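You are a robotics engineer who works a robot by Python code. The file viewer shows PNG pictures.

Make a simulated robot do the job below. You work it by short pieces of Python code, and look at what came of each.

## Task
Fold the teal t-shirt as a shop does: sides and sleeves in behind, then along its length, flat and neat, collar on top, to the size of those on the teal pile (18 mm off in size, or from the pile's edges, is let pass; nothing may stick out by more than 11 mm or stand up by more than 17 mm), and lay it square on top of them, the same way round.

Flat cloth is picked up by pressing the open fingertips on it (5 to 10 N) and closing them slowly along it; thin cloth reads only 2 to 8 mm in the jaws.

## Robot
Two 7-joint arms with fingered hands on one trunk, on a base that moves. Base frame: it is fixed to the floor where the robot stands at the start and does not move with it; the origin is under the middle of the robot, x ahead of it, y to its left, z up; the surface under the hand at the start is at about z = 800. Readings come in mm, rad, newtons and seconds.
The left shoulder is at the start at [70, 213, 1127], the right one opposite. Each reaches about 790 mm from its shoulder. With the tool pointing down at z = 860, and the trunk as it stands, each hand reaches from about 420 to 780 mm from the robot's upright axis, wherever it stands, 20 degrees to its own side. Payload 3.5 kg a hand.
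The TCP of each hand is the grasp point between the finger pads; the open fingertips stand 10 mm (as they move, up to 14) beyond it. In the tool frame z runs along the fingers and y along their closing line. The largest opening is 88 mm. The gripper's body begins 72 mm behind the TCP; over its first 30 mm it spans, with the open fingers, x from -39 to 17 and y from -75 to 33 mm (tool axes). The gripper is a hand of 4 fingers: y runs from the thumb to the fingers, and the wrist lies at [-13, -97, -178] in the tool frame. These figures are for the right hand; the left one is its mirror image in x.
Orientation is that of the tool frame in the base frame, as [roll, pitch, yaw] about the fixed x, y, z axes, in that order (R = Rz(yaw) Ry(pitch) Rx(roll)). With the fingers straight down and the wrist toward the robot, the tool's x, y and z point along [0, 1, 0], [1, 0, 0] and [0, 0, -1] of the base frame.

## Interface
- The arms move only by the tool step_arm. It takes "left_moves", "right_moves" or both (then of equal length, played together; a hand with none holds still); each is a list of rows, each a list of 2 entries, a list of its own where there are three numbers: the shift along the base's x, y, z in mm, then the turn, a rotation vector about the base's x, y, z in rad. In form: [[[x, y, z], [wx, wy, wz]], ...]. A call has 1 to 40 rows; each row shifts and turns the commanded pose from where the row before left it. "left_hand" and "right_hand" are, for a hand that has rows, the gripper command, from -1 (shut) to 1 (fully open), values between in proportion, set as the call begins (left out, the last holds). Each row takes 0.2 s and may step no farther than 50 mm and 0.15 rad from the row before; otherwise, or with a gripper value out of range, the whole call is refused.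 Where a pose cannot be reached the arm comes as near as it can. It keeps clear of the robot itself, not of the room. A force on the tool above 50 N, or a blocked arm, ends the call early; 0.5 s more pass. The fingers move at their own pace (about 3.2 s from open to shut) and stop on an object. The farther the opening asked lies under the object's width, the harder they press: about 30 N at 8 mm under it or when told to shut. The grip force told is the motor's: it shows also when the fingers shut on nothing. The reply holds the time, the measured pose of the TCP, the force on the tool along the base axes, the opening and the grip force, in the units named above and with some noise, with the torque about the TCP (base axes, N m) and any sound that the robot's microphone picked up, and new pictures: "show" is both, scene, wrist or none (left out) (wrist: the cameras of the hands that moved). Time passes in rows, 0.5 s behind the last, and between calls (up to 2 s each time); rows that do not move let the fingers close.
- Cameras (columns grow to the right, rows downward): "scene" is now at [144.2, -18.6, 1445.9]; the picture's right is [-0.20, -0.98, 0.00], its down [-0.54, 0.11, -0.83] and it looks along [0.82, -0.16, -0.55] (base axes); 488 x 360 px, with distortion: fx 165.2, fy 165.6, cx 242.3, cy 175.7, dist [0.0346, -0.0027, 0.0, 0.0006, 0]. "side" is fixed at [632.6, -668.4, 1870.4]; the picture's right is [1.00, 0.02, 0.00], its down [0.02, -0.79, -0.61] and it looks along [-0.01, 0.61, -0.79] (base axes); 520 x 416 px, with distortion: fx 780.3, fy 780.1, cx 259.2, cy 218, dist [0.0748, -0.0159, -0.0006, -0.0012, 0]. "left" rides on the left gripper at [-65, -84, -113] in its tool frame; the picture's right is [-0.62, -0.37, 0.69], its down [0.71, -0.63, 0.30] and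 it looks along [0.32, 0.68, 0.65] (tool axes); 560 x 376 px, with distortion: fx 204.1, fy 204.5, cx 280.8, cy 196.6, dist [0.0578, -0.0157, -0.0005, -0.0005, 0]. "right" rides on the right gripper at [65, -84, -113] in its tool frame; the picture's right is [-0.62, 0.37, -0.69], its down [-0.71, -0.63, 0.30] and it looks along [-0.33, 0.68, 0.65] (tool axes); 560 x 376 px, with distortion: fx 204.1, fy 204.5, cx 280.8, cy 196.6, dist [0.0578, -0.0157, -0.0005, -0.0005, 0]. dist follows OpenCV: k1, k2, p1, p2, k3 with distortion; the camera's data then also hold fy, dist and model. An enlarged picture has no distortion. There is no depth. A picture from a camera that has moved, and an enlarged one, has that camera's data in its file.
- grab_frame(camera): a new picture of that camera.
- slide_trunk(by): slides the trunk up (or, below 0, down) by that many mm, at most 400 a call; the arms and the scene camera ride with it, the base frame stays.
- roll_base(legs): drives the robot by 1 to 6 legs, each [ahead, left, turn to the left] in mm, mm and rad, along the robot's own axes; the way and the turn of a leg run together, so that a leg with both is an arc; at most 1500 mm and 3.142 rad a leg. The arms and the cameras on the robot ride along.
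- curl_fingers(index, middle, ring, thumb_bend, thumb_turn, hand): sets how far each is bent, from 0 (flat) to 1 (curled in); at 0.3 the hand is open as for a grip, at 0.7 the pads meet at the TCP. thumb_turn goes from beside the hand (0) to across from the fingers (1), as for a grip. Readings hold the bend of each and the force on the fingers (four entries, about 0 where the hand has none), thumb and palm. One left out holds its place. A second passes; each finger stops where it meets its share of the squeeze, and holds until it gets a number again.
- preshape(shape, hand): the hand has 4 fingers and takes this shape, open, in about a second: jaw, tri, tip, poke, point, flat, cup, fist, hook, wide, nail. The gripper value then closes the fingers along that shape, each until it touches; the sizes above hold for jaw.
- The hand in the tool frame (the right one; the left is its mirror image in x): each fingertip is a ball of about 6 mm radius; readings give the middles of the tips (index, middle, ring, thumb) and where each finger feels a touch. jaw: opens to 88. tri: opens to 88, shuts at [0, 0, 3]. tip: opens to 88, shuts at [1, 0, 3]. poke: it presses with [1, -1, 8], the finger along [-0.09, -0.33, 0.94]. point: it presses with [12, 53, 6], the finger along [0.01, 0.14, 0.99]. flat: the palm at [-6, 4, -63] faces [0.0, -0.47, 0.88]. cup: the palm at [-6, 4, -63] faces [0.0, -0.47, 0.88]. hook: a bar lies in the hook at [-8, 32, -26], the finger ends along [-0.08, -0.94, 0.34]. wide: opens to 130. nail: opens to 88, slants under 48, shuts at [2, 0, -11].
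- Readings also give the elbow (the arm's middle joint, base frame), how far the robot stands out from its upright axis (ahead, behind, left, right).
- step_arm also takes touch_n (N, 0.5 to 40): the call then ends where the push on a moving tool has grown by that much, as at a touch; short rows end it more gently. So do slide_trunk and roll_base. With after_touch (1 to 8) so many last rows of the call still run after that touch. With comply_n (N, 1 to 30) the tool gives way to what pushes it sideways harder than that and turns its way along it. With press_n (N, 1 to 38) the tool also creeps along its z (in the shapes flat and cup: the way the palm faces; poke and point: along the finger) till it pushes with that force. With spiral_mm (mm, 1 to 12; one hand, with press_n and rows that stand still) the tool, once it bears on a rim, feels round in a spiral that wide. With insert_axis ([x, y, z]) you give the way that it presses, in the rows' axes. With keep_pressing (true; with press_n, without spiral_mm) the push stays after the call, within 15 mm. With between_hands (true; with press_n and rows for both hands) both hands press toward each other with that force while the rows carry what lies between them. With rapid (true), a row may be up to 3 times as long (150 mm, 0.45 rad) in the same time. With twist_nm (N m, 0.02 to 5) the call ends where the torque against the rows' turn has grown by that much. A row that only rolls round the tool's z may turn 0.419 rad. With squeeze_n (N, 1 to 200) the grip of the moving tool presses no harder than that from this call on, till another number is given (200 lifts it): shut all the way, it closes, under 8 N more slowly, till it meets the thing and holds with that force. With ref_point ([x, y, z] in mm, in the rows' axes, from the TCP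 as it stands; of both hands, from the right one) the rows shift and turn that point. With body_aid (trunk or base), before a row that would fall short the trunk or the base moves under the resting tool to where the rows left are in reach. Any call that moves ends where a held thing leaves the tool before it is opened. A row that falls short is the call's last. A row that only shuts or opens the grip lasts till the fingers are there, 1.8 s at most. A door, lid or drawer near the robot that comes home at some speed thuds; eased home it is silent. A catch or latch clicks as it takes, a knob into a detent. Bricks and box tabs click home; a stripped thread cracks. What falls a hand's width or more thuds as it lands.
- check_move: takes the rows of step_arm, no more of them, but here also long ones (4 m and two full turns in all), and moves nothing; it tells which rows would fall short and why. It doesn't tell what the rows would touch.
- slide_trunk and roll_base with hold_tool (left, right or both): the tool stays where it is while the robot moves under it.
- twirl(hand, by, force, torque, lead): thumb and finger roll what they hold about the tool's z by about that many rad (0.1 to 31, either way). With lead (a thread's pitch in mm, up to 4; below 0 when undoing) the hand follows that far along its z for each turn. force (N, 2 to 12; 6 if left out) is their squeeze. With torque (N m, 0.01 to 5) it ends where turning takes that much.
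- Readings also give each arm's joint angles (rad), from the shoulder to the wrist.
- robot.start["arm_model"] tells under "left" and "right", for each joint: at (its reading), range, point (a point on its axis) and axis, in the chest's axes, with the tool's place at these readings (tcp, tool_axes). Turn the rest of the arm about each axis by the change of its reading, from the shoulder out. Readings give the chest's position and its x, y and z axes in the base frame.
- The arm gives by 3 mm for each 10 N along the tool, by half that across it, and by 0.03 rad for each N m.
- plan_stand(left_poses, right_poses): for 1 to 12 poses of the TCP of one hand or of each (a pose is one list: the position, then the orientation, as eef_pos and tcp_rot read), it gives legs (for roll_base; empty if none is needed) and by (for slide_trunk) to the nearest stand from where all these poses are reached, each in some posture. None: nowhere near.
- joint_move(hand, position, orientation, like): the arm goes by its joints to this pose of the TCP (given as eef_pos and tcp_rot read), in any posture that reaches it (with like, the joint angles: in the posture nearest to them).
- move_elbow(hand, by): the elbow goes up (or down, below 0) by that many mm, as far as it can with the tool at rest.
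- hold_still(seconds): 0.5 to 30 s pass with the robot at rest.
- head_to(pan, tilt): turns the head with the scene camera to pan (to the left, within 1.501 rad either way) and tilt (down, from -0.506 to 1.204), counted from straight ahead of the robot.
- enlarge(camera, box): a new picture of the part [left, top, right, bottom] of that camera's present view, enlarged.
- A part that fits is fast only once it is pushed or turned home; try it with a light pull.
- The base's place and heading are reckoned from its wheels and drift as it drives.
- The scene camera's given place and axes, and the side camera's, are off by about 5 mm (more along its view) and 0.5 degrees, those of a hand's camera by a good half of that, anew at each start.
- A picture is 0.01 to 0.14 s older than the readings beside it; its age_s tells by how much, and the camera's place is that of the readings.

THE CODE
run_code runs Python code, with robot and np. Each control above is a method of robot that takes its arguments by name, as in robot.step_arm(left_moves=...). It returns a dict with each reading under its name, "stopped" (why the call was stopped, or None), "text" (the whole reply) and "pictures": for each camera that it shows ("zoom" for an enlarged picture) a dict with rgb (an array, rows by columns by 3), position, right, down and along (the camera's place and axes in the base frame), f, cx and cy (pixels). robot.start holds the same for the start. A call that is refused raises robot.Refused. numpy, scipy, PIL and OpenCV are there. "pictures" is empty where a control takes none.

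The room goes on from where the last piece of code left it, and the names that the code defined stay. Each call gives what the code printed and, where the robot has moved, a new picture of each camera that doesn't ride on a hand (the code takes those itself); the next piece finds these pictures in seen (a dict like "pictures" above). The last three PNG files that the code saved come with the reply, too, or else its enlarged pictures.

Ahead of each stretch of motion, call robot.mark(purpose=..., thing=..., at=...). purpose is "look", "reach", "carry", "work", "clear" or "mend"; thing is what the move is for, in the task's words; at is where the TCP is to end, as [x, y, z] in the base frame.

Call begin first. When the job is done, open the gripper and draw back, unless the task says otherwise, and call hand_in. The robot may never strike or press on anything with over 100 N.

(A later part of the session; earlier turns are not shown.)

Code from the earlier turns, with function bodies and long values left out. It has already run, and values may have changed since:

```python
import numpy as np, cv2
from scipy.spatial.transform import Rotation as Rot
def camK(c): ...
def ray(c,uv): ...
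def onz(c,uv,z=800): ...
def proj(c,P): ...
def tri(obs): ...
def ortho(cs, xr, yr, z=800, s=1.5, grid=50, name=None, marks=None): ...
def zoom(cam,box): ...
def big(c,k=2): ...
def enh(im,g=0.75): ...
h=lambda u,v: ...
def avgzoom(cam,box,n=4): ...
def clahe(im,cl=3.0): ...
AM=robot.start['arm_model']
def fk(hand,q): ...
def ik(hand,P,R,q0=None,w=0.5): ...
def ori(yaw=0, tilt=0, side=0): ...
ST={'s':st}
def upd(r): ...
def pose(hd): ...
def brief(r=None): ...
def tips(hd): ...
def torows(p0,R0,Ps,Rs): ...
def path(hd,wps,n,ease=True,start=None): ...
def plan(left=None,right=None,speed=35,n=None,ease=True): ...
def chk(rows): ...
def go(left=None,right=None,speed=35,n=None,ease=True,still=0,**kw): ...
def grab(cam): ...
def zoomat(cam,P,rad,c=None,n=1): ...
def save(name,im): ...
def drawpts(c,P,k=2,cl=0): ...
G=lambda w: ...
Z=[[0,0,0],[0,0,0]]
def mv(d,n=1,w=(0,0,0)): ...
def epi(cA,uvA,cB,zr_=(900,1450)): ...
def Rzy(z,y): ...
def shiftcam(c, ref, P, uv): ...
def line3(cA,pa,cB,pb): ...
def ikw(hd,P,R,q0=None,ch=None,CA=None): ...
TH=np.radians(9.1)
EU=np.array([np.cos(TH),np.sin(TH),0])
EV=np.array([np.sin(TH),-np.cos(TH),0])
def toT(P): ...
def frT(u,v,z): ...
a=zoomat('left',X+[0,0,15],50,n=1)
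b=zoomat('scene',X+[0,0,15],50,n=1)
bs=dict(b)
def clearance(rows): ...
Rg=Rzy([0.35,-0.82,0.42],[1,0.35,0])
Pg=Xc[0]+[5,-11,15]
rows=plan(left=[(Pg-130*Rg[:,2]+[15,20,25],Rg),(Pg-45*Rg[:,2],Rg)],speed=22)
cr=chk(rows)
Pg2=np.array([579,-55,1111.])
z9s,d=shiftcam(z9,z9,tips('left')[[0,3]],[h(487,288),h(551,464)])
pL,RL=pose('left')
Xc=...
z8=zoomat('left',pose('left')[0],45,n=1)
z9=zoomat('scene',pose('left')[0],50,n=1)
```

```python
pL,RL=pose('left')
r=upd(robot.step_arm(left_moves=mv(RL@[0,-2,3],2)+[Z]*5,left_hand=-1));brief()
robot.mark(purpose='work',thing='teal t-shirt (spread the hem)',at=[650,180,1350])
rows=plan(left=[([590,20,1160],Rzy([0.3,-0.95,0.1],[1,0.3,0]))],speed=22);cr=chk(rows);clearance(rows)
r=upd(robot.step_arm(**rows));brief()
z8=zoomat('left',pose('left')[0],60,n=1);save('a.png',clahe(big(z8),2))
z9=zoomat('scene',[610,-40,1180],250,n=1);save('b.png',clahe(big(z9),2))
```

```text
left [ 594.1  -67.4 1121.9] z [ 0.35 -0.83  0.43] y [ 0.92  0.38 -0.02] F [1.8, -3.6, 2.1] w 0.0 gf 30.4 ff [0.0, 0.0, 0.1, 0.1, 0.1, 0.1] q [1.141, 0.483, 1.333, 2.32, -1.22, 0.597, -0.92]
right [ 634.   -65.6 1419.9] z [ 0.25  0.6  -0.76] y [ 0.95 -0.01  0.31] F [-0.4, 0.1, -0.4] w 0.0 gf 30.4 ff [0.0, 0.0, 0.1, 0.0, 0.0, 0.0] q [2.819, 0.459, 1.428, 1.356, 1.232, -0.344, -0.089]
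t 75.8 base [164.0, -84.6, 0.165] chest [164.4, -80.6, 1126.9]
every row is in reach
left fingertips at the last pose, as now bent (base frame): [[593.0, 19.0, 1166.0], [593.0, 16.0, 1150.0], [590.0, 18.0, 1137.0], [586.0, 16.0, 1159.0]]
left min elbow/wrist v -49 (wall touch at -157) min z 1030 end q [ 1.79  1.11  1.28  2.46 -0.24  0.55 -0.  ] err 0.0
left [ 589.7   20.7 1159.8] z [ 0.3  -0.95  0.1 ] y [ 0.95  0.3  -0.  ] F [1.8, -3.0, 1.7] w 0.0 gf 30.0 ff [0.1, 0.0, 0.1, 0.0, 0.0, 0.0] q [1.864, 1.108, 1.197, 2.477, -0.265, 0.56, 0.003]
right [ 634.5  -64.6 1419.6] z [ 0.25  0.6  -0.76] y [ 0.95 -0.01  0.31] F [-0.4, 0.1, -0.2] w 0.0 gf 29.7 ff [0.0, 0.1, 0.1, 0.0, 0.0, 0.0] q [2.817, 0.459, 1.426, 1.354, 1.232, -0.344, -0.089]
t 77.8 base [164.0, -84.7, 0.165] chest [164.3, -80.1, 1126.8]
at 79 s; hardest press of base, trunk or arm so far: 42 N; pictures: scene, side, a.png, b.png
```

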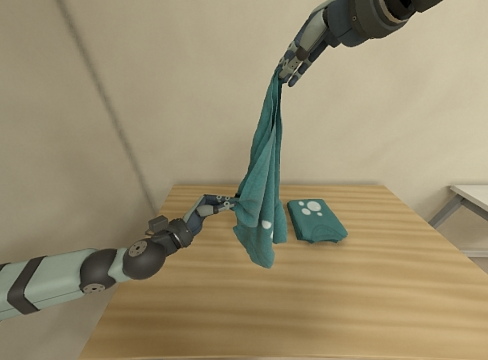

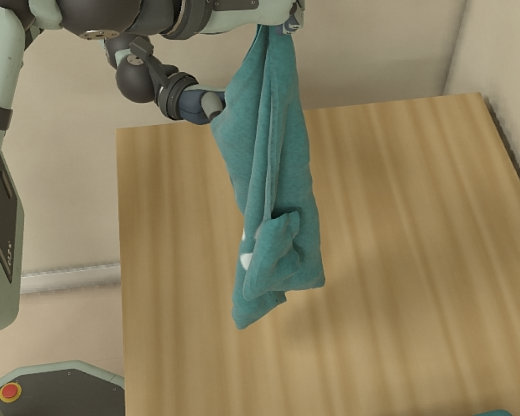

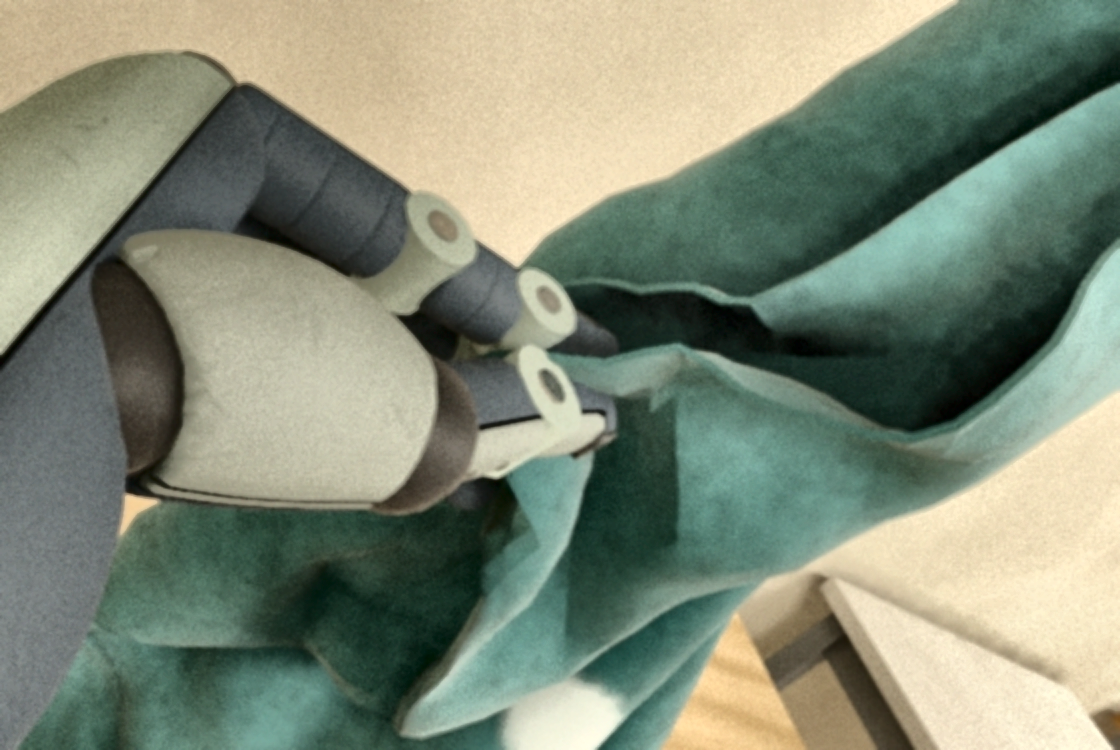

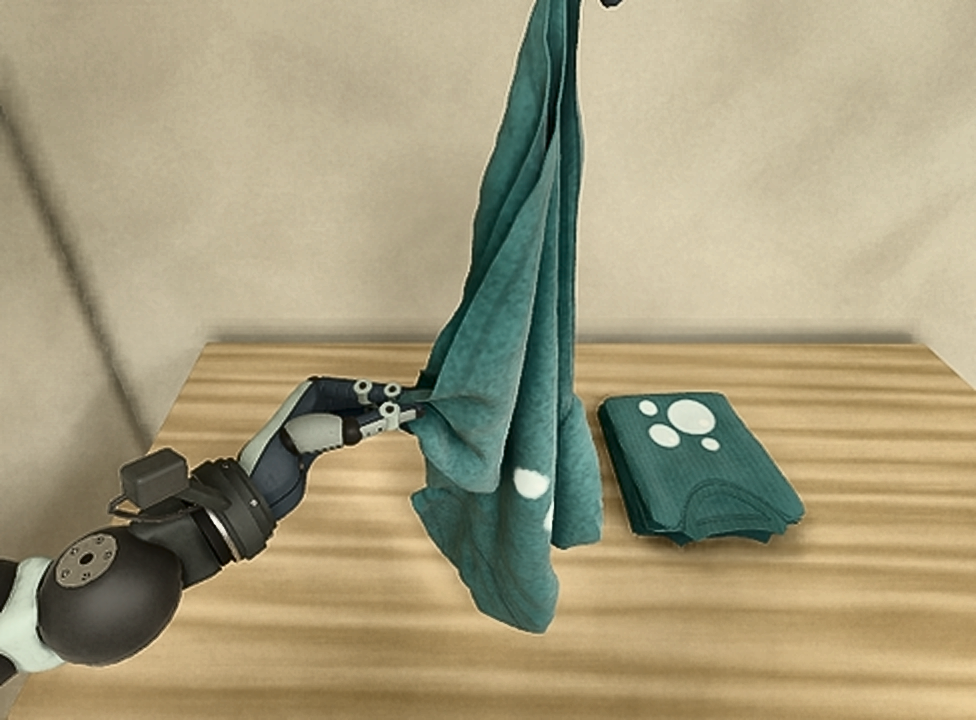

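```python
def dT(u,v,z): return u*EU+v*EV+np.array([0,0,z])
def RT(z,y): return Rzy(dT(*z),dT(*y))
VC=345
RLh=RT([0.3,0.55,-0.78],[1,0,0.38]);RRh=RT([0.3,-0.55,-0.78],[1,0,0.38])
rows=plan(left=[(frT(290,VC-110,1240),RT([0.3,0.9,-0.3],[1,0,0.2])),(frT(340,VC-145,1350),RLh)],right=[(frT(355,VC+135,1390),RRh),(frT(340,VC+145,1350),RRh)],speed=22)
cr=chk(rows);clearance(rows)
if 'every row' in cr['text']:
    for k in rows: rows[k]+=[Z]*5
    r=upd(robot.step_arm(**rows));brief()
    z9=zoomat('scene',frT(340,VC,1150),280,n=1);save('b.png',clahe(big(z9),2))
    save('a.png',np.vstack([big(grab('left'),1.5),big(grab('right'),1.5)]))
```

```text
every row is in reach
left fingertips at the last pose, as now bent (base frame): [[701.0, 219.0, 1351.0], [703.0, 233.0, 1342.0], [700.0, 246.0, 1338.0], [697.0, 225.0, 1346.0]]
right fingertips at the last pose, as now bent (base frame): [[746.0, -53.0, 1351.0], [745.0, -66.0, 1342.0], [751.0, -78.0, 1337.0], [741.0, -59.0, 1348.0]]
left min elbow/wrist v -77 (wall touch at -157) min z 1137 end q [ 2.62  0.71  1.13  1.19  0.86 -0.53 -0.59] err 0.0
right min elbow/wrist v 570 (wall touch at -157) min z 1348 end q [ 2.54  0.5   1.32  1.28  0.92 -0.29 -0.36] err 0.0
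left [ 699.1  225.8 1350.1] z [ 0.38 -0.5  -0.78] y [0.92 0.14 0.35] F [0.4, -1.0, 0.4] w 0.0 gf 29.9 ff [0.1, 0.0, 0.0, 0.0, 0.0, 0.0] q [2.616, 0.716, 1.166, 1.183, 0.894, -0.527, -0.611]
right [ 743.9  -59.8 1350.3] z [ 0.21  0.59 -0.78] y [0.92 0.14 0.36] F [-0.5, 0.3, 0.1] w 0.0 gf 29.9 ff [0.0, 0.0, 0.2, 0.0, 0.1, 0.0] q [2.566, 0.51, 1.309, 1.3, 0.911, -0.295, -0.335]
t 83.9 base [164.0, -84.6, 0.165] chest [164.8, -79.8, 1126.0]
at 85 s; hardest press of base, trunk or arm so far: 42 N; pictures: scene, side, b.png, a.png
```

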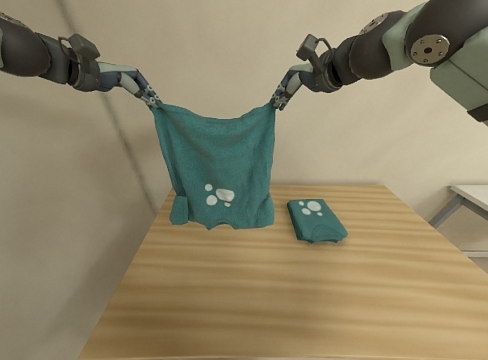

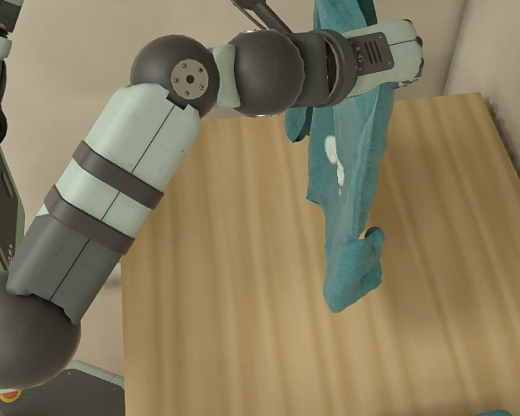

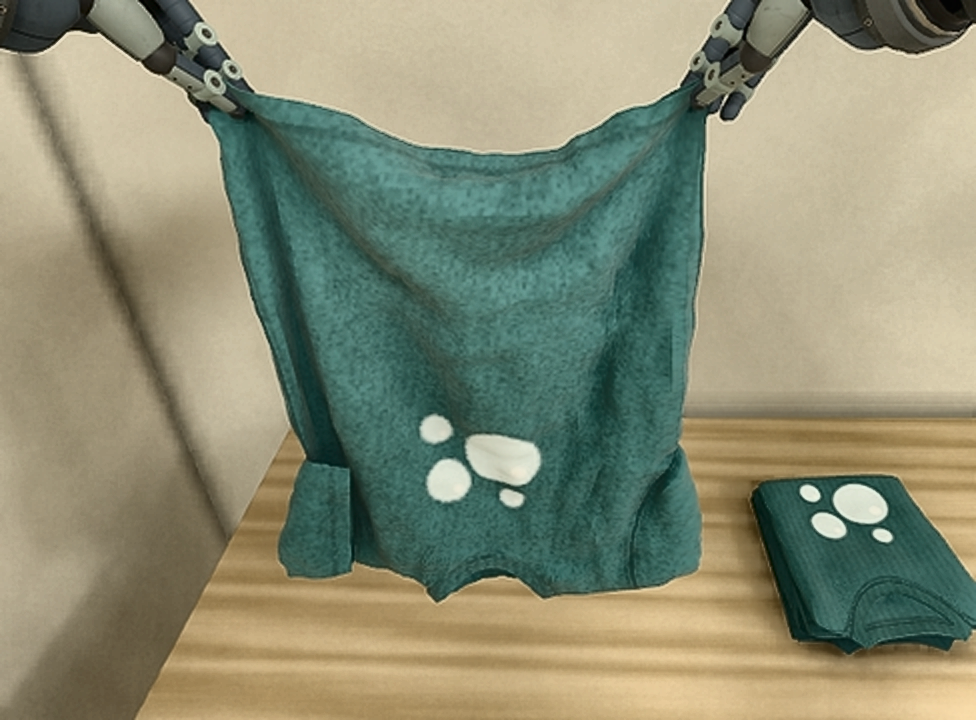

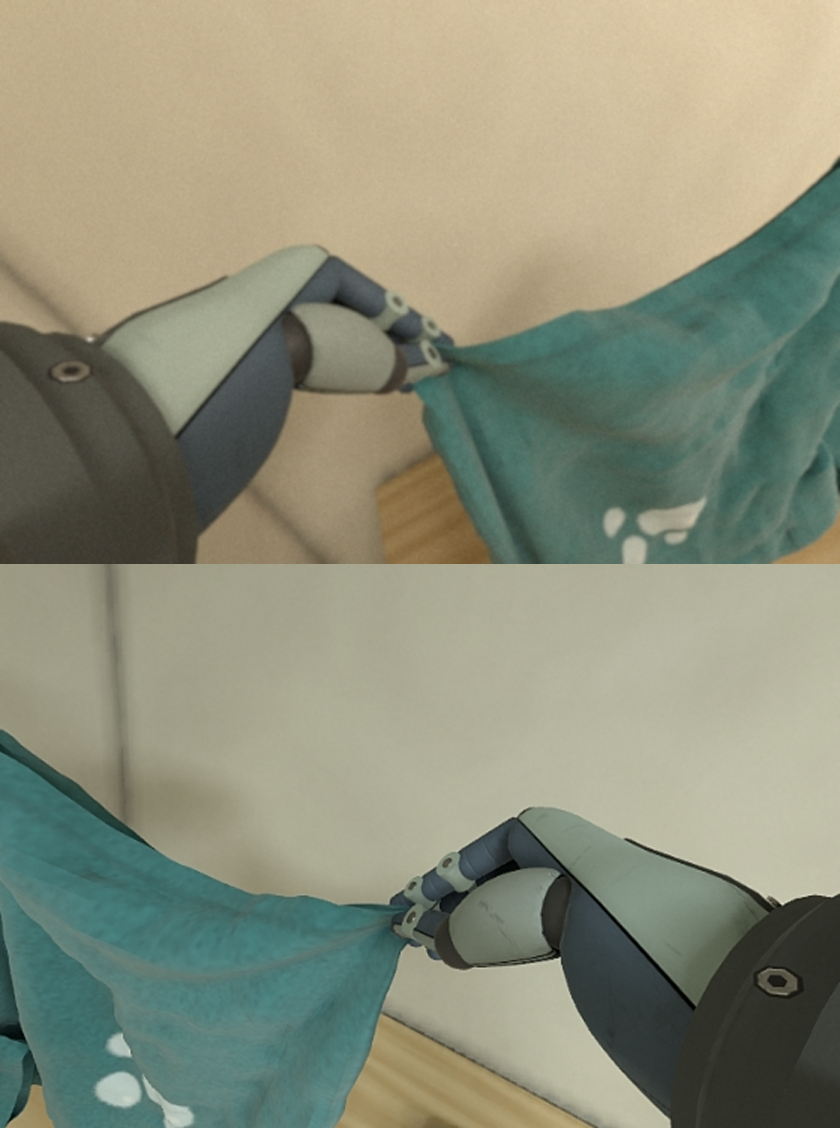

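```python
zB2=zoomat('scene',frT(330,200,970),90,n=1);save('a.png',clahe(big(zB2),2))
zD2=zoomat('side',frT(330,330,960),150,n=1);save('b.png',clahe(big(zD2),2))
zC2=zoomat('left',frT(330,230,970),110,n=2);save('c.png',clahe(big(zC2),2))
```

```text
at 85 s; hardest press of base, trunk or arm so far: 42 N; pictures: a.png, b.png, c.png
```

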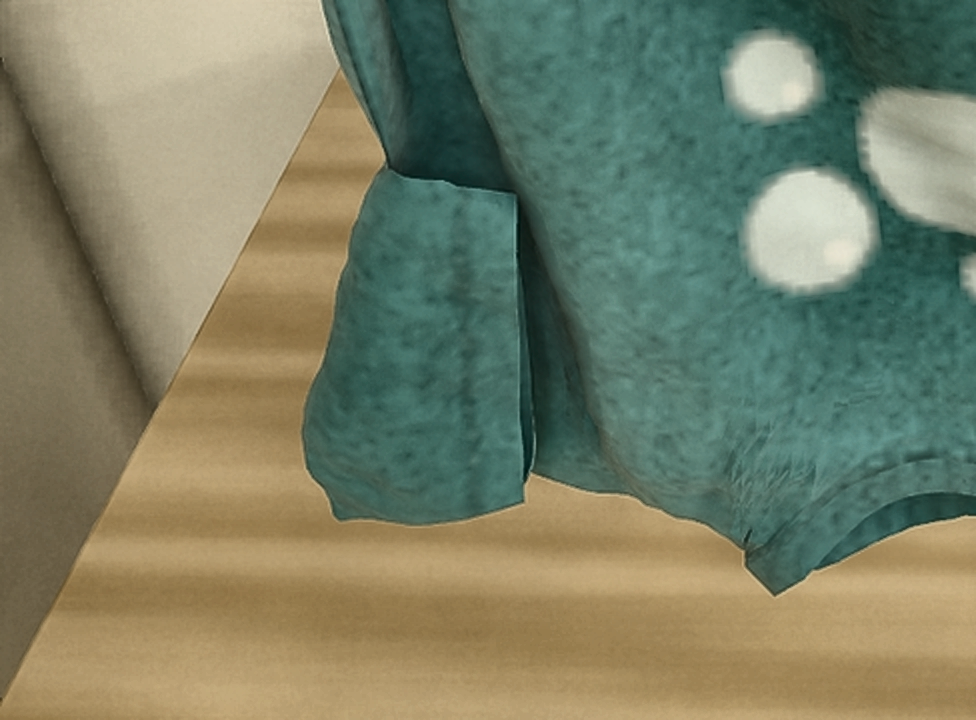

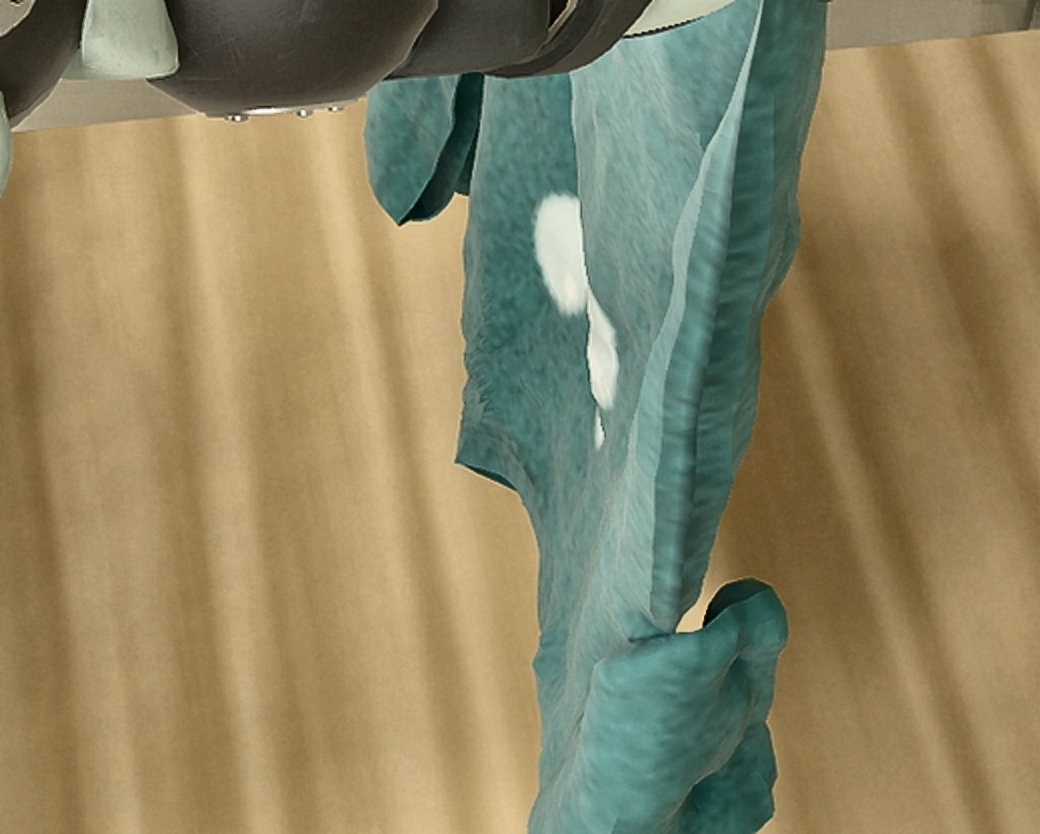

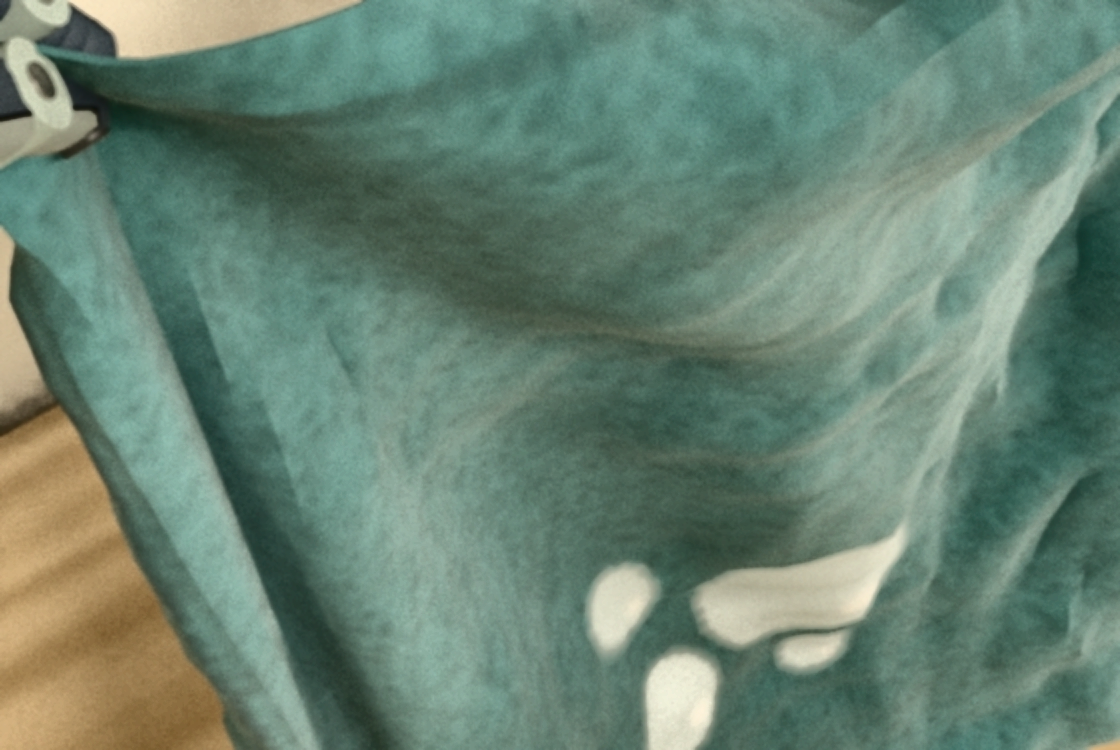

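```python
for nm,a_,b_ in (('sleeve tip',(523,502),(400,225)),('collar',(775,596),(456,461))):
    Xc=tri([(zB2,h(*a_)),(zD2,h(*b_))]);print(nm,Xc,toT(Xc[0]).round())
print(toT(pose('left')[0]),toT(pose('right')[0]))
```

```text
sleeve tip (array([666.9, 211.8, 937.4]), [0.2, 0.2]) [306. 209. 937.]
collar (array([690.6, 146.2, 873.6]), [0.5, 0.5]) [319. 278. 874.]
[ 339.67321516  200.44489742 1350.1       ] [ 338.73940969  489.53576204 1350.3       ]
at 85 s; hardest press of base, trunk or arm so far: 42 N; pictures: none, as the robot has not moved
```

```python
VC=355;HW=151
def lay_wps(sg,endR,uend=50):
    # sg=-1 left, +1 right
    Rfar=RT([0.62,-sg*0.35,-0.7],[1,0,0.8])
    Rmid=RT([0.35,-sg*0.5,-0.8],[1,0,0.4])
    v=VC+sg*HW;dz=12 if sg<0 else 0
    return [(frT(575,v,1300+dz),Rfar)],[(frT(530,v,1255+dz),Rfar),(frT(400,v,1140+dz),Rmid),(frT(200,v,950+dz),endR),(frT(uend+25,v,835+dz),endR),(frT(uend,v,820+dz),endR)]
def Rend(sg,yaw,zz):
    R=RT([zz[0],-sg*zz[1],-1],[1,0,0])
    return Rot.from_euler('z',sg*yaw,degrees=True).as_matrix()@R
def cat(*pl):
    return {k:sum([p[k] for p in pl],[]) for k in pl[0]}
def plan_from(starts,W,n,ease=True):
    return {k+'_moves':torows(*starts[k],*path(k,W[k],n,ease,start=starts[k])[:2]) for k in W}
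for yaw,zz in ((0,(0.2,0.6)),(20,(0.3,0.5)),(30,(0.3,0.3)),(0,(0,0.5))):
    L1,L2=lay_wps(-1,Rend(-1,yaw,zz));R1,R2=lay_wps(1,Rend(1,yaw,zz))
    rows=cat(plan(left=L1,right=R1,n=8),plan_from({'left':L1[-1],'right':R1[-1]},{'left':L2,'right':R2},30))
    print(yaw,zz);chk(rows)
```

```text
0 (0.2, 0.6)
left hand would fall short: row 7, 8, 29, 30, 31, 32, 33, 34, 35, 36, 37, 38 (row 7: the arm is stretched; short by 25.0 mm and 0.035 rad; the last pose is in reach with the trunk moved by 50.0 mm; with body_aid the robot looks for a place from which the rows are in reach)
right hand would fall short: row 7, 8, 28, 29, 30, 31, 32, 33, 34, 35, 36, 37, 38 (row 7: the arm is stretched; short by 7.0 mm and 0.017 rad; the last pose is in reach with the trunk moved by 50.0 mm; with body_aid the robot looks for a place from which the rows are in reach)
left fingertips at the last pose, as now bent (base frame): [[416.0, 170.0, 833.0], [415.0, 184.0, 824.0], [410.0, 196.0, 820.0], [411.0, 175.0, 828.0]]
right fingertips at the last pose, as now bent (base frame): [[464.0, -115.0, 820.0], [460.0, -128.0, 812.0], [464.0, -141.0, 807.0], [459.0, -121.0, 818.0]]
20 (0.3, 0.5)
left hand would fall short: row 7, 8, 32, 33, 34, 35, 36, 37, 38 (row 7: the arm is stretched; short by 25.0 mm and 0.035 rad; another posture of the arm reaches the last pose; with body_aid the robot looks for a place from which the rows are in reach)
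right hand would fall short: row 7, 8, 30, 31, 32, 33, 34, 35, 36, 37, 38 (row 7: the arm is stretched; short by 7.0 mm and 0.017 rad; the last pose is in reach with the trunk moved by 50.0 mm; with body_aid the robot looks for a place from which the rows are in reach)
left fingertips at the last pose, as now bent (base frame): [[414.0, 170.0, 832.0], [418.0, 184.0, 824.0], [417.0, 197.0, 822.0], [411.0, 177.0, 828.0]]
right fingertips at the last pose, as now bent (base frame): [[462.0, -114.0, 820.0], [463.0, -129.0, 812.0], [471.0, -140.0, 808.0], [459.0, -122.0, 817.0]]
30 (0.3, 0.3)
left hand would fall short: row 7, 8, 32, 33, 34, 35, 36, 37, 38 (row 7: the arm is stretched; short by 25.0 mm and 0.035 rad; the last pose is in reach with the trunk moved by 50.0 mm; with body_aid the robot looks for a place from which the rows are in reach)
right hand would fall short: row 7, 8, 30, 31, 32, 33, 34, 35, 36, 37, 38 (row 7: the arm is stretched; short by 7.0 mm and 0.017 rad; the last pose is in reach with the trunk moved by 50.0 mm; with body_aid the robot looks for a place from which the rows are in reach)
left fingertips at the last pose, as now bent (base frame): [[413.0, 170.0, 831.0], [419.0, 184.0, 826.0], [421.0, 198.0, 825.0], [411.0, 178.0, 828.0]]
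right fingertips at the last pose, as now bent (base frame): [[461.0, -114.0, 819.0], [465.0, -129.0, 814.0], [475.0, -139.0, 812.0], [460.0, -123.0, 817.0]]
0 (0, 0.5)
left hand would fall short: row 7, 8, 30, 31, 32, 33, 34, 35, 36, 37, 38 (row 7: the arm is stretched; short by 25.0 mm and 0.035 rad; the last pose is in reach with the trunk moved by 50.0 mm; with body_aid the robot looks for a place from which the rows are in reach)
right hand would fall short: row 7, 8, 30, 31, 32, 33, 34, 35, 36, 37, 38 (row 7: the arm is stretched; short by 7.0 mm and 0.017 rad; the last pose is in reach with the trunk moved by 50.0 mm; with body_aid the robot looks for a place from which the rows are in reach)
left fingertips at the last pose, as now bent (base frame): [[415.0, 170.0, 832.0], [414.0, 184.0, 824.0], [410.0, 197.0, 822.0], [410.0, 176.0, 829.0]]
right fingertips at the last pose, as now bent (base frame): [[464.0, -114.0, 819.0], [460.0, -129.0, 813.0], [464.0, -142.0, 809.0], [459.0, -122.0, 818.0]]
at 85 s; hardest press of base, trunk or arm so far: 42 N; pictures: scene, side
```

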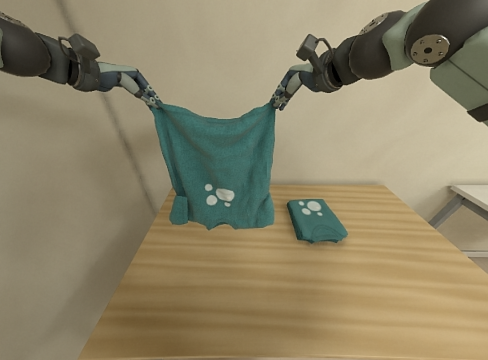

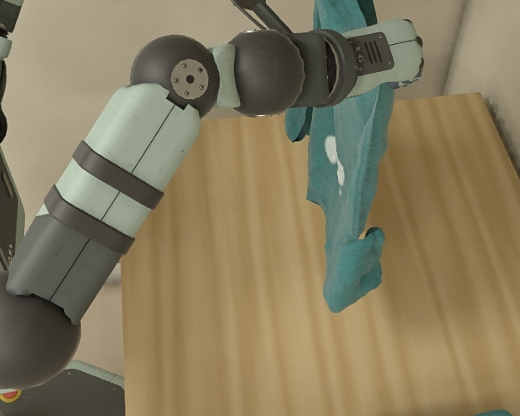

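```python
def standpose(u,v,turn=0,zc=1127):
    ch=frT(u,v,zc);CA=Rot.from_euler('z',TH+np.radians(turn)).as_matrix();return ch,CA
seeds={'left':[[2.0,0.8,1.0,1.5,0.2,-0.4,-0.5],[2.6,0.4,0.66,1.85,0.77,-0.2,-0.2],[1.2,1.0,1.0,2.0,0.5,-0.3,-1.0]]};seeds['right']=seeds['left']
def best(hd,P,R,sp):
    o=[]
    for s_ in seeds[hd]:
        q,e,pts=ikw(hd,P,R,s_,*sp);lo,hi=np.array(AM[hd]['range']).T
        o.append((e,-round(min((q-lo).min(),(hi-q).min()),2),list(map(float,q)),toT(pts).round().tolist()))
        if e<0.5 and o[-1][1]<-0.15: break
    return min(o,key=lambda t:(round(t[0]),t[1]))
for zc in (1127,1200,1277):
    sp=standpose(-238,422,0,zc);print('zc',zc)
    for u in (50,100,150):
        for hd,sg in (('left',-1),('right',1)):
            print(u,hd,best(hd,frT(u,VC+sg*HW,820),Rend(sg,15,(0.15,0.45)),sp))
for hd,sg in (('left',-1),('right',1)):
    P=frT(100,VC+sg*HW,820);R=Rend(sg,15,(0.15,0.45))
    chk({hd+'_moves':torows(*pose(hd),[P],[R])})
```

```text
zc 1127
50 left (np.float64(8.3), np.float64(-0.03), [2.5, 2.54, 0.61, 2.48, 1.17, 0.26, -1.59], [[-291.0, 27.0, 926.0], [-41.0, 92.0, 958.0]])
50 right (np.float64(34.4), np.float64(-0.03), [1.59, 0.35, -0.02, 2.48, -1.44, 0.81, -1.61], [[106.0, 738.0, 1103.0], [-23.0, 616.0, 935.0]])
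100 left (np.float64(0.0), np.float64(-0.1), [1.7, 1.67, 0.77, 2.41, 0.17, 0.29, -1.4], [[-176.0, -87.0, 1106.0], [5.0, 97.0, 964.0]])
100 right (np.float64(2.4), np.float64(-0.03), [1.82, 0.06, -0.21, 2.48, -1.44, 0.87, -1.22], [[120.0, 658.0, 1172.0], [6.0, 613.0, 962.0]])
150 left (np.float64(0.0), np.float64(-0.24), [1.79, 1.48, 0.73, 2.27, 0.15, 0.26, -1.27], [[-121.0, -83.0, 1116.0], [54.0, 97.0, 964.0]])
150 right (np.float64(0.0), np.float64(-0.16), [1.66, 0.93, 0.77, 2.35, -0.04, 0.74, -1.0], [[23.0, 858.0, 1124.0], [54.0, 613.0, 963.0]])
zc 1200
50 left (np.float64(0.0), np.float64(-0.2), [1.44, 1.5, 0.48, 2.31, -0.39, 0.26, -1.7], [[-140.0, -84.0, 1170.0], [-46.0, 97.0, 964.0]])
50 right (np.float64(0.0), np.float64(-0.13), [0.99, 0.95, 0.77, 2.38, -0.85, 0.76, -1.9], [[-25.0, 862.0, 1080.0], [-45.0, 613.0, 964.0]])
100 left (np.float64(0.0), np.float64(-0.3), [1.51, 1.39, 0.55, 2.21, -0.3, 0.27, -1.52], [[-104.0, -78.0, 1172.0], [5.0, 97.0, 964.0]])
100 right (np.float64(0.0), np.float64(-0.23), [1.25, 0.9, 0.72, 2.28, -0.57, 0.76, -1.52], [[10.0, 853.0, 1119.0], [4.0, 612.0, 963.0]])
150 left (np.float64(0.0), np.float64(-0.42), [1.56, 1.26, 0.6, 2.09, -0.24, 0.25, -1.35], [[-65.0, -67.0, 1175.0], [54.0, 97.0, 964.0]])
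150 right (np.float64(0.0), np.float64(-0.35), [1.41, 0.83, 0.72, 2.16, -0.35, 0.69, -1.22], [[36.0, 840.0, 1146.0], [54.0, 613.0, 963.0]])
zc 1277
50 left (np.float64(0.0), np.float64(-0.49), [1.08, 1.18, 0.57, 2.02, -0.73, 0.23, -1.63], [[-72.0, -58.0, 1196.0], [-46.0, 97.0, 964.0]])
50 right (np.float64(0.0), np.float64(-0.42), [0.9, 0.8, 0.73, 2.09, -0.89, 0.65, -1.77], [[-13.0, 832.0, 1124.0], [-45.0, 613.0, 963.0]])
100 left (np.float64(0.0), np.float64(-0.57), [1.19, 1.13, 0.6, 1.94, -0.6, 0.23, -1.48], [[-49.0, -50.0, 1202.0], [5.0, 97.0, 964.0]])
100 right (np.float64(0.0), np.float64(-0.51), [1.08, 0.76, 0.7, 2.0, -0.7, 0.65, -1.5], [[18.0, 823.0, 1150.0], [4.0, 612.0, 963.0]])
150 left (np.float64(0.0), np.float64(-0.68), [1.26, 1.05, 0.64, 1.83, -0.5, 0.21, -1.34], [[-24.0, -38.0, 1206.0], [54.0, 97.0, 964.0]])
150 right (np.float64(0.0), np.float64(-0.62), [1.2, 0.71, 0.7, 1.89, -0.53, 0.6, -1.28], [[41.0, 812.0, 1171.0], [54.0, 613.0, 963.0]])
every row is in reach
left fingertips at the last pose, as now bent (base frame): [[463.0, 178.0, 820.0], [466.0, 192.0, 812.0], [465.0, 206.0, 810.0], [460.0, 184.0, 816.0]]
right hand would fall short: row 1 (row 1: joint 4 at its end (1 is at the shoulder); short by 195.0 mm and 0.105 rad; another posture of the arm reaches the last pose; with body_aid the robot looks for a place from which the rows are in reach)
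right fingertips at the last pose, as now bent (base frame): [[512.0, -107.0, 819.0], [512.0, -122.0, 813.0], [519.0, -133.0, 809.0], [509.0, -115.0, 818.0]]
at 85 s; hardest press of base, trunk or arm so far: 42 N; pictures: scene, side
```

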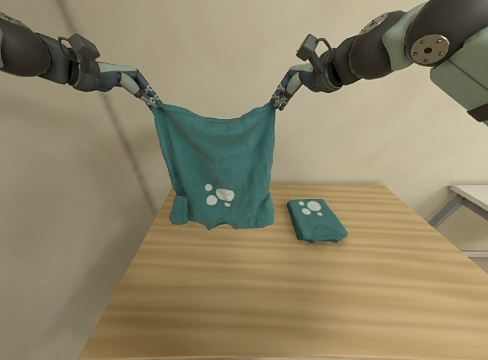

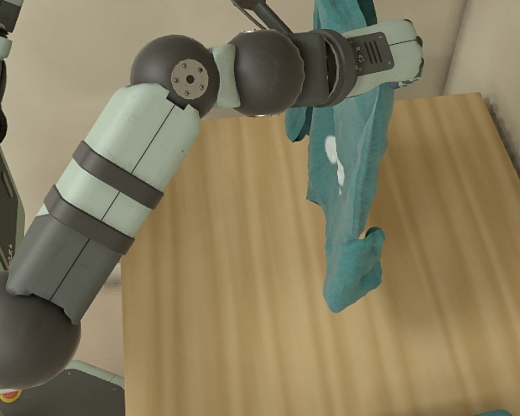

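```python
robot.mark(purpose='work',thing='teal t-shirt (lay it out print-down)',at=list(map(float,frT(50,VC+HW,820))))
r=upd(robot.slide_trunk(by=100,hold_tool='both'));brief()
def lay_wps(sg,endR,uend=50):
    Rfar=RT([0.66,-sg*0.28,-0.68],[1,0,0.9])
    Rmid=RT([0.35,-sg*0.5,-0.8],[1,0,0.4])
    v=VC+sg*HW;dz=10 if sg<0 else 0
    return [(frT(565,v,1300+dz),Rfar)],[(frT(520,v,1255+dz),Rfar),(frT(395,v,1140+dz),Rmid),(frT(200,v,950+dz),endR),(frT(uend+40,v,850+dz),endR)]
L1,L2=lay_wps(-1,Rend(-1,10,(0.25,0.45)));R1,R2=lay_wps(1,Rend(1,10,(0.25,0.45)))
rows=cat(plan(left=L1,right=R1,n=9),plan_from({'left':L1[-1],'right':R1[-1]},{'left':L2,'right':R2},30))
chk(rows);clearance(rows)
```

```text
left [ 699.5  226.9 1349.2] z [ 0.38 -0.5  -0.78] y [0.92 0.15 0.35] F [0.5, -1.1, 0.7] w 0.0 gf 29.7 ff [0.0, 0.0, 0.0, 0.0, 0.1, 0.1] q [2.477, 0.955, 1.222, 1.574, 0.796, -0.271, -0.564]
right [ 744.9  -60.3 1349. ] z [ 0.21  0.59 -0.78] y [0.92 0.14 0.36] F [-0.5, 0.2, 0.0] w 0.0 gf 30.1 ff [0.0, 0.0, 0.0, 0.0, 0.0, 0.1] q [2.414, 0.688, 1.335, 1.672, 0.827, -0.024, -0.264]
t 87.3 base [164.0, -84.6, 0.165] chest [165.2, -79.7, 1224.8]
every row is in reach
left fingertips at the last pose, as now bent (base frame): [[454.0, 175.0, 860.0], [455.0, 189.0, 853.0], [453.0, 203.0, 851.0], [450.0, 181.0, 857.0]]
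right fingertips at the last pose, as now bent (base frame): [[502.0, -108.0, 850.0], [501.0, -123.0, 844.0], [507.0, -135.0, 840.0], [498.0, -116.0, 848.0]]
left min elbow/wrist v -88 (wall touch at -157) min z 993 end q [ 1.36  1.4   0.55  2.31 -0.58  0.38 -1.67] err 0.0
right min elbow/wrist v 567 (wall touch at -157) min z 983 end q [ 0.98  0.87  0.76  2.33 -1.09  0.79 -1.97] err 0.0
at 88 s; hardest press of base, trunk or arm so far: 42 N; pictures: scene, side
```

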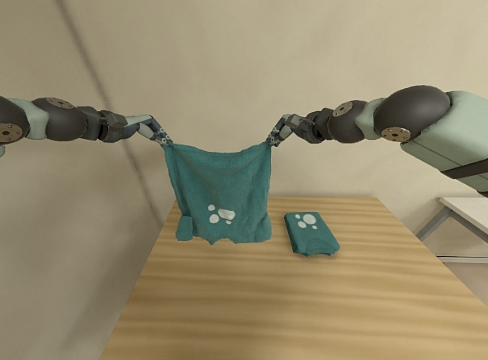

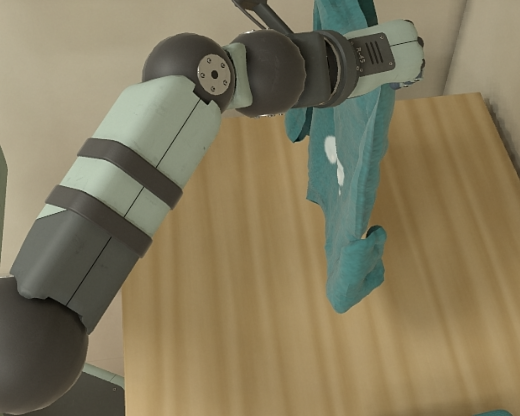

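```python
L1=[(frT(565,VC-HW-25,1315),L1[0][1])];R1=[(frT(565,VC+HW-25,1305),R1[0][1])]
rows=plan(left=L1,right=R1,n=16);chk(rows)
for k in rows: rows[k]+=[Z]*4
r=upd(robot.step_arm(**rows));brief()
z9=zoomat('scene',frT(560,VC,1080),290,n=1);save('b.png',clahe(big(z9),2))
```

```text
every row is in reach
left fingertips at the last pose, as now bent (base frame): [[920.0, 275.0, 1315.0], [922.0, 291.0, 1312.0], [919.0, 304.0, 1310.0], [918.0, 282.0, 1311.0]]
right fingertips at the last pose, as now bent (base frame): [[968.0, -8.0, 1307.0], [968.0, -23.0, 1300.0], [973.0, -37.0, 1300.0], [965.0, -15.0, 1303.0]]
left [ 919.   282.2 1315.6] z [ 0.71 -0.17 -0.69] y [0.7  0.12 0.7 ] F [0.7, -1.4, 1.3] w 0.0 gf 30.4 ff [0.0, 0.0, 0.0, 0.0, 0.0, 0.0] q [2.032, 0.45, 1.054, 0.724, 0.195, -0.147, -0.887]
right [ 965.5  -15.5 1306.6] z [ 0.61  0.39 -0.69] y [0.71 0.11 0.69] F [-0.3, 0.3, 0.1] w 0.0 gf 30.0 ff [0.1, 0.0, 0.0, 0.1, 0.0, 0.0] q [2.049, 0.169, 1.042, 0.78, 0.316, 0.117, -0.698]
t 92.3 base [164.0, -84.6, 0.165] chest [167.0, -79.1, 1224.6]
at 93 s; hardest press of base, trunk or arm so far: 42 N; pictures: scene, side, b.png
```

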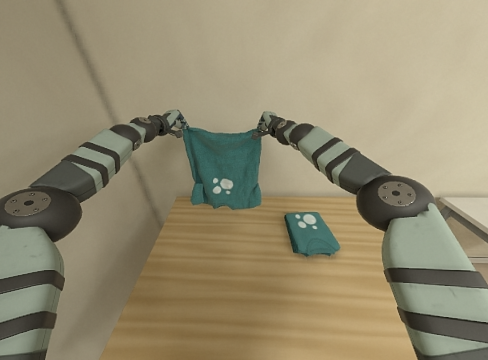

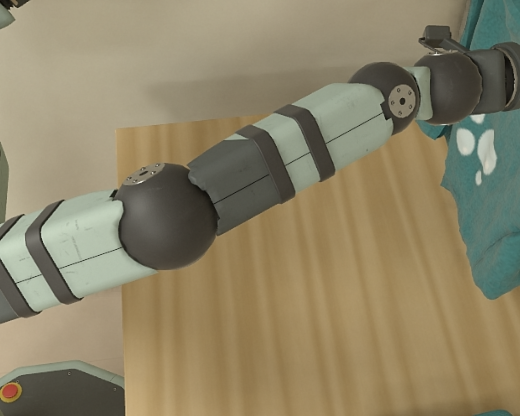

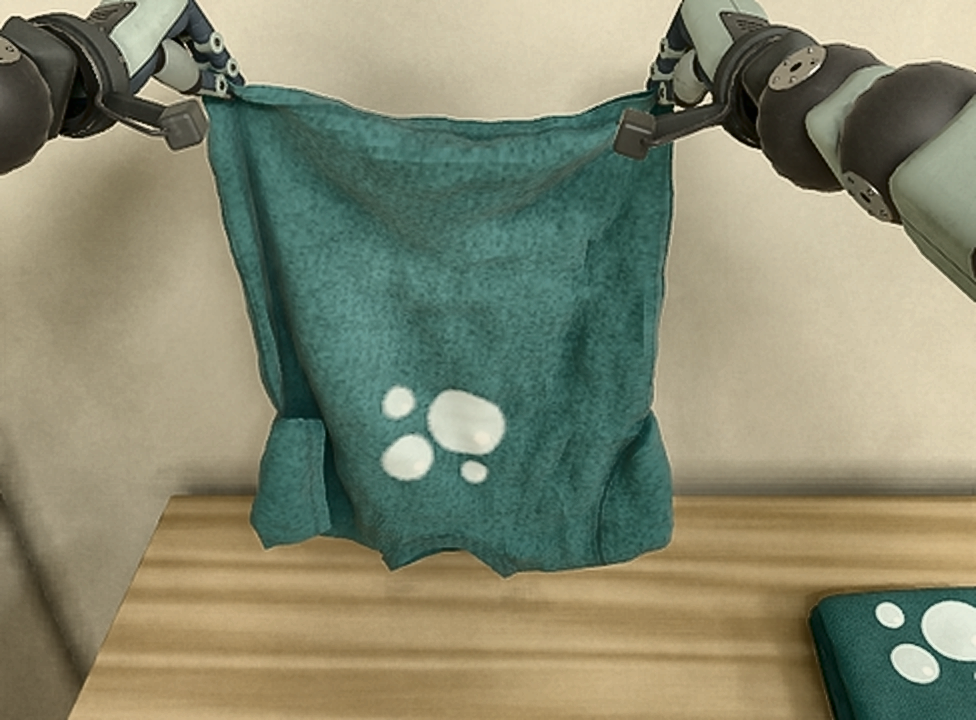

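```python
HW=154
def Rm(sg): return RT([0.42,-sg*0.45,-0.78],[1,0,0.5])
Lw=[(frT(530,VC-HW-25,1272),None),(frT(480,VC-HW-15,1225),None),(frT(385,VC-HW,1140),Rm(-1))]
Rw=[(frT(530,VC+HW-25,1270),None),(frT(480,VC+HW-15,1225),None),(frT(385,VC+HW,1140),Rm(1))]
rows=plan(left=Lw,right=Rw,n=16);chk(rows)
r=upd(robot.step_arm(**rows));brief()
z9=zoomat('scene',frT(450,VC,930),240,n=1);save('b.png',clahe(big(z9),2))
z8=zoomat('side',frT(450,VC,860),220,n=1);save('a.png',clahe(big(z8),2))
```

```text
every row is in reach
left fingertips at the last pose, as now bent (base frame): [[744.0, 225.0, 1140.0], [747.0, 240.0, 1133.0], [744.0, 253.0, 1130.0], [741.0, 231.0, 1136.0]]
right fingertips at the last pose, as now bent (base frame): [[795.0, -64.0, 1140.0], [794.0, -78.0, 1132.0], [800.0, -91.0, 1129.0], [791.0, -71.0, 1137.0]]
left [ 743.7  231.9 1140.4] z [ 0.49 -0.38 -0.78] y [0.87 0.16 0.47] F [0.6, -1.0, 1.1] w 0.0 gf 29.9 ff [0.1, 0.1, 0.0, 0.0, 0.0, 0.0] q [2.058, 1.063, 1.025, 1.829, 0.248, 0.232, -0.822]
right [ 792.8  -72.1 1139.4] z [ 0.35  0.51 -0.79] y [0.87 0.13 0.47] F [-0.5, -0.1, 0.0] w 0.0 gf 29.8 ff [0.0, 0.0, 0.0, 0.1, 0.0, 0.1] q [2.072, 0.752, 1.016, 1.887, 0.309, 0.513, -0.559]
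t 97.7 base [164.0, -84.6, 0.165] chest [165.5, -79.6, 1227.0]
at 98 s; hardest press of base, trunk or arm so far: 42 N; pictures: scene, side, b.png, a.png
```

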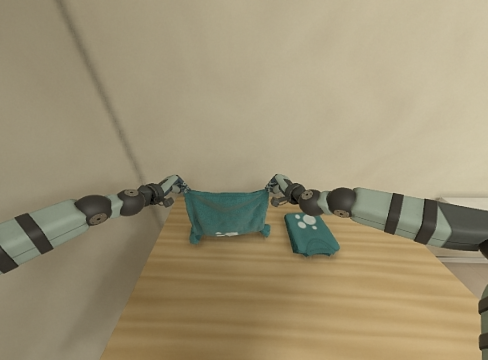

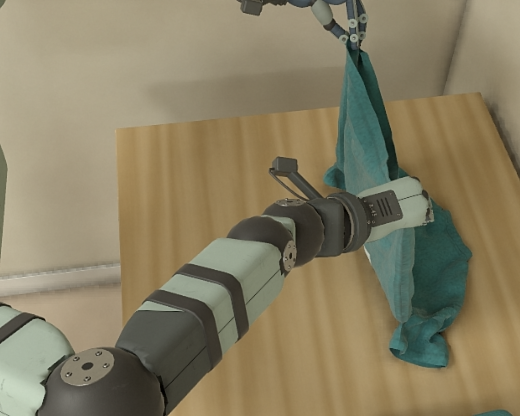

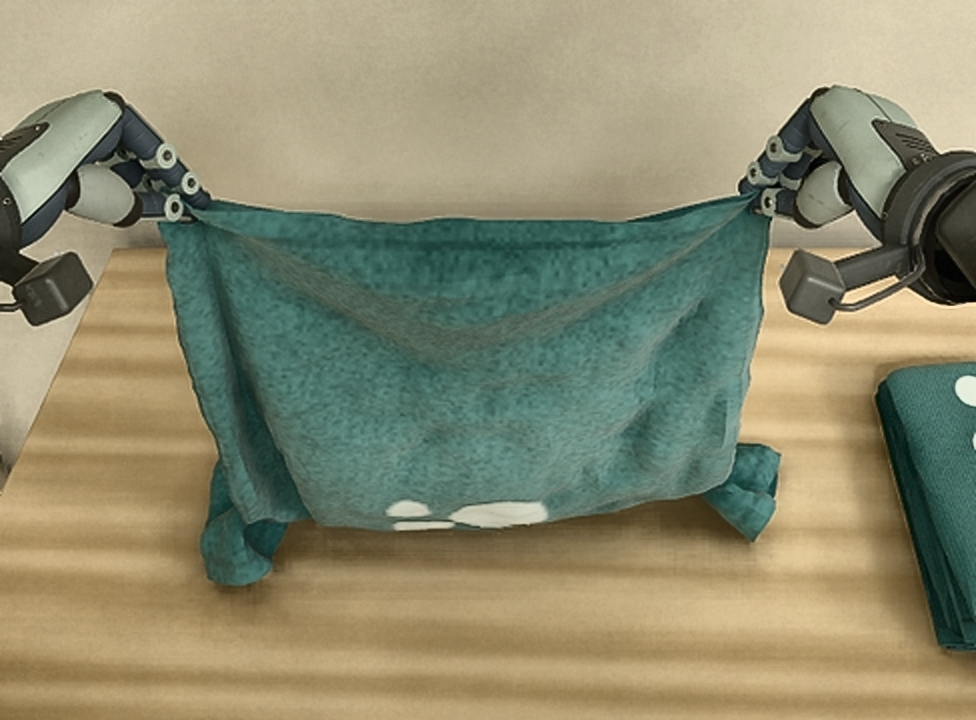

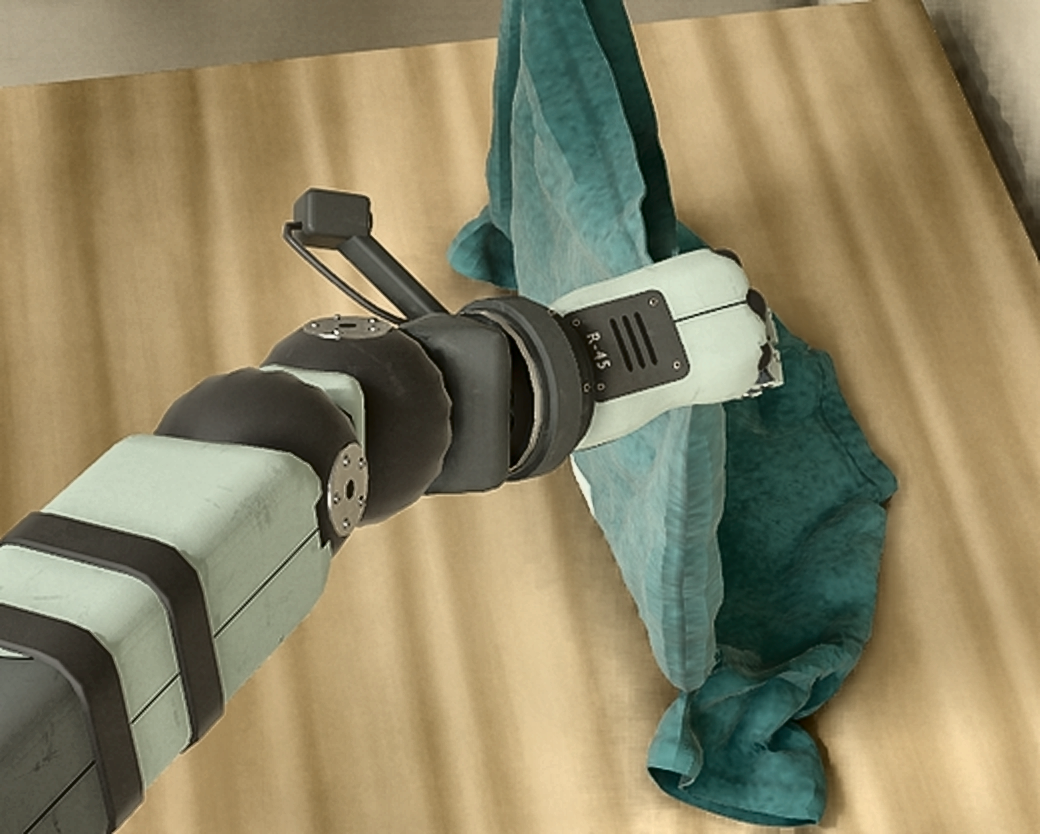

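```python
Le=Rend(-1,10,(0.25,0.45));Re=Rend(1,10,(0.25,0.45))
Lw=[(frT(335,VC-HW+22,1095),None),(frT(200,VC-HW+15,958),Le),(frT(85,VC-HW+10,855),Le)]
Rw=[(frT(335,VC+HW+22,1095),None),(frT(200,VC+HW+15,955),Re),(frT(85,VC+HW+10,850),Re)]
rows=plan(left=Lw,right=Rw,n=24);cr=chk(rows);clearance(rows)
if 'every row' in cr['text']:
    r=upd(robot.step_arm(**rows));brief()
    r=upd(robot.head_to(pan=0.05,tilt=1.0))
    z9=zoomat('scene',frT(290,VC,800),290,n=1);save('b.png',clahe(big(z9),2))
    z8=zoomat('side',frT(330,VC,800),260,n=1);save('a.png',clahe(big(z8),2))
```

```text
every row is in reach
left fingertips at the last pose, as now bent (base frame): [[449.0, 168.0, 854.0], [451.0, 183.0, 847.0], [448.0, 196.0, 845.0], [446.0, 174.0, 851.0]]
right fingertips at the last pose, as now bent (base frame): [[499.0, -121.0, 850.0], [498.0, -136.0, 843.0], [504.0, -148.0, 840.0], [495.0, -129.0, 848.0]]
left min elbow/wrist v -85 (wall touch at -157) min z 988 end q [ 1.3   1.35  0.56  2.31 -0.66  0.4  -1.71] err 0.0
right min elbow/wrist v 602 (wall touch at -157) min z 983 end q [ 0.99  0.92  0.73  2.34 -1.09  0.75 -1.97] err 0.0
left [449.3 174.3 854.5] z [ 0.22 -0.4  -0.89] y [0.98 0.08 0.2 ] F [0.7, -0.7, 0.5] w 0.0 gf 29.7 ff [0.1, 0.0, 0.0, 0.0, 0.0, 0.0] q [1.314, 1.342, 0.531, 2.316, -0.679, 0.403, -1.714]
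right [ 497.7 -129.   850.5] z [ 0.08  0.46 -0.88] y [0.95 0.23 0.21] F [-0.4, 0.1, 0.2] w 0.0 gf 30.8 ff [0.1, 0.1, 0.0, 0.0, 0.0, 0.1] q [0.991, 0.916, 0.719, 2.344, -1.103, 0.731, -1.977]
t 104.2 base [164.0, -84.6, 0.165] chest [163.4, -79.9, 1225.9]
at 106 s; hardest press of base, trunk or arm so far: 42 N; pictures: scene, side, b.png, a.png
```

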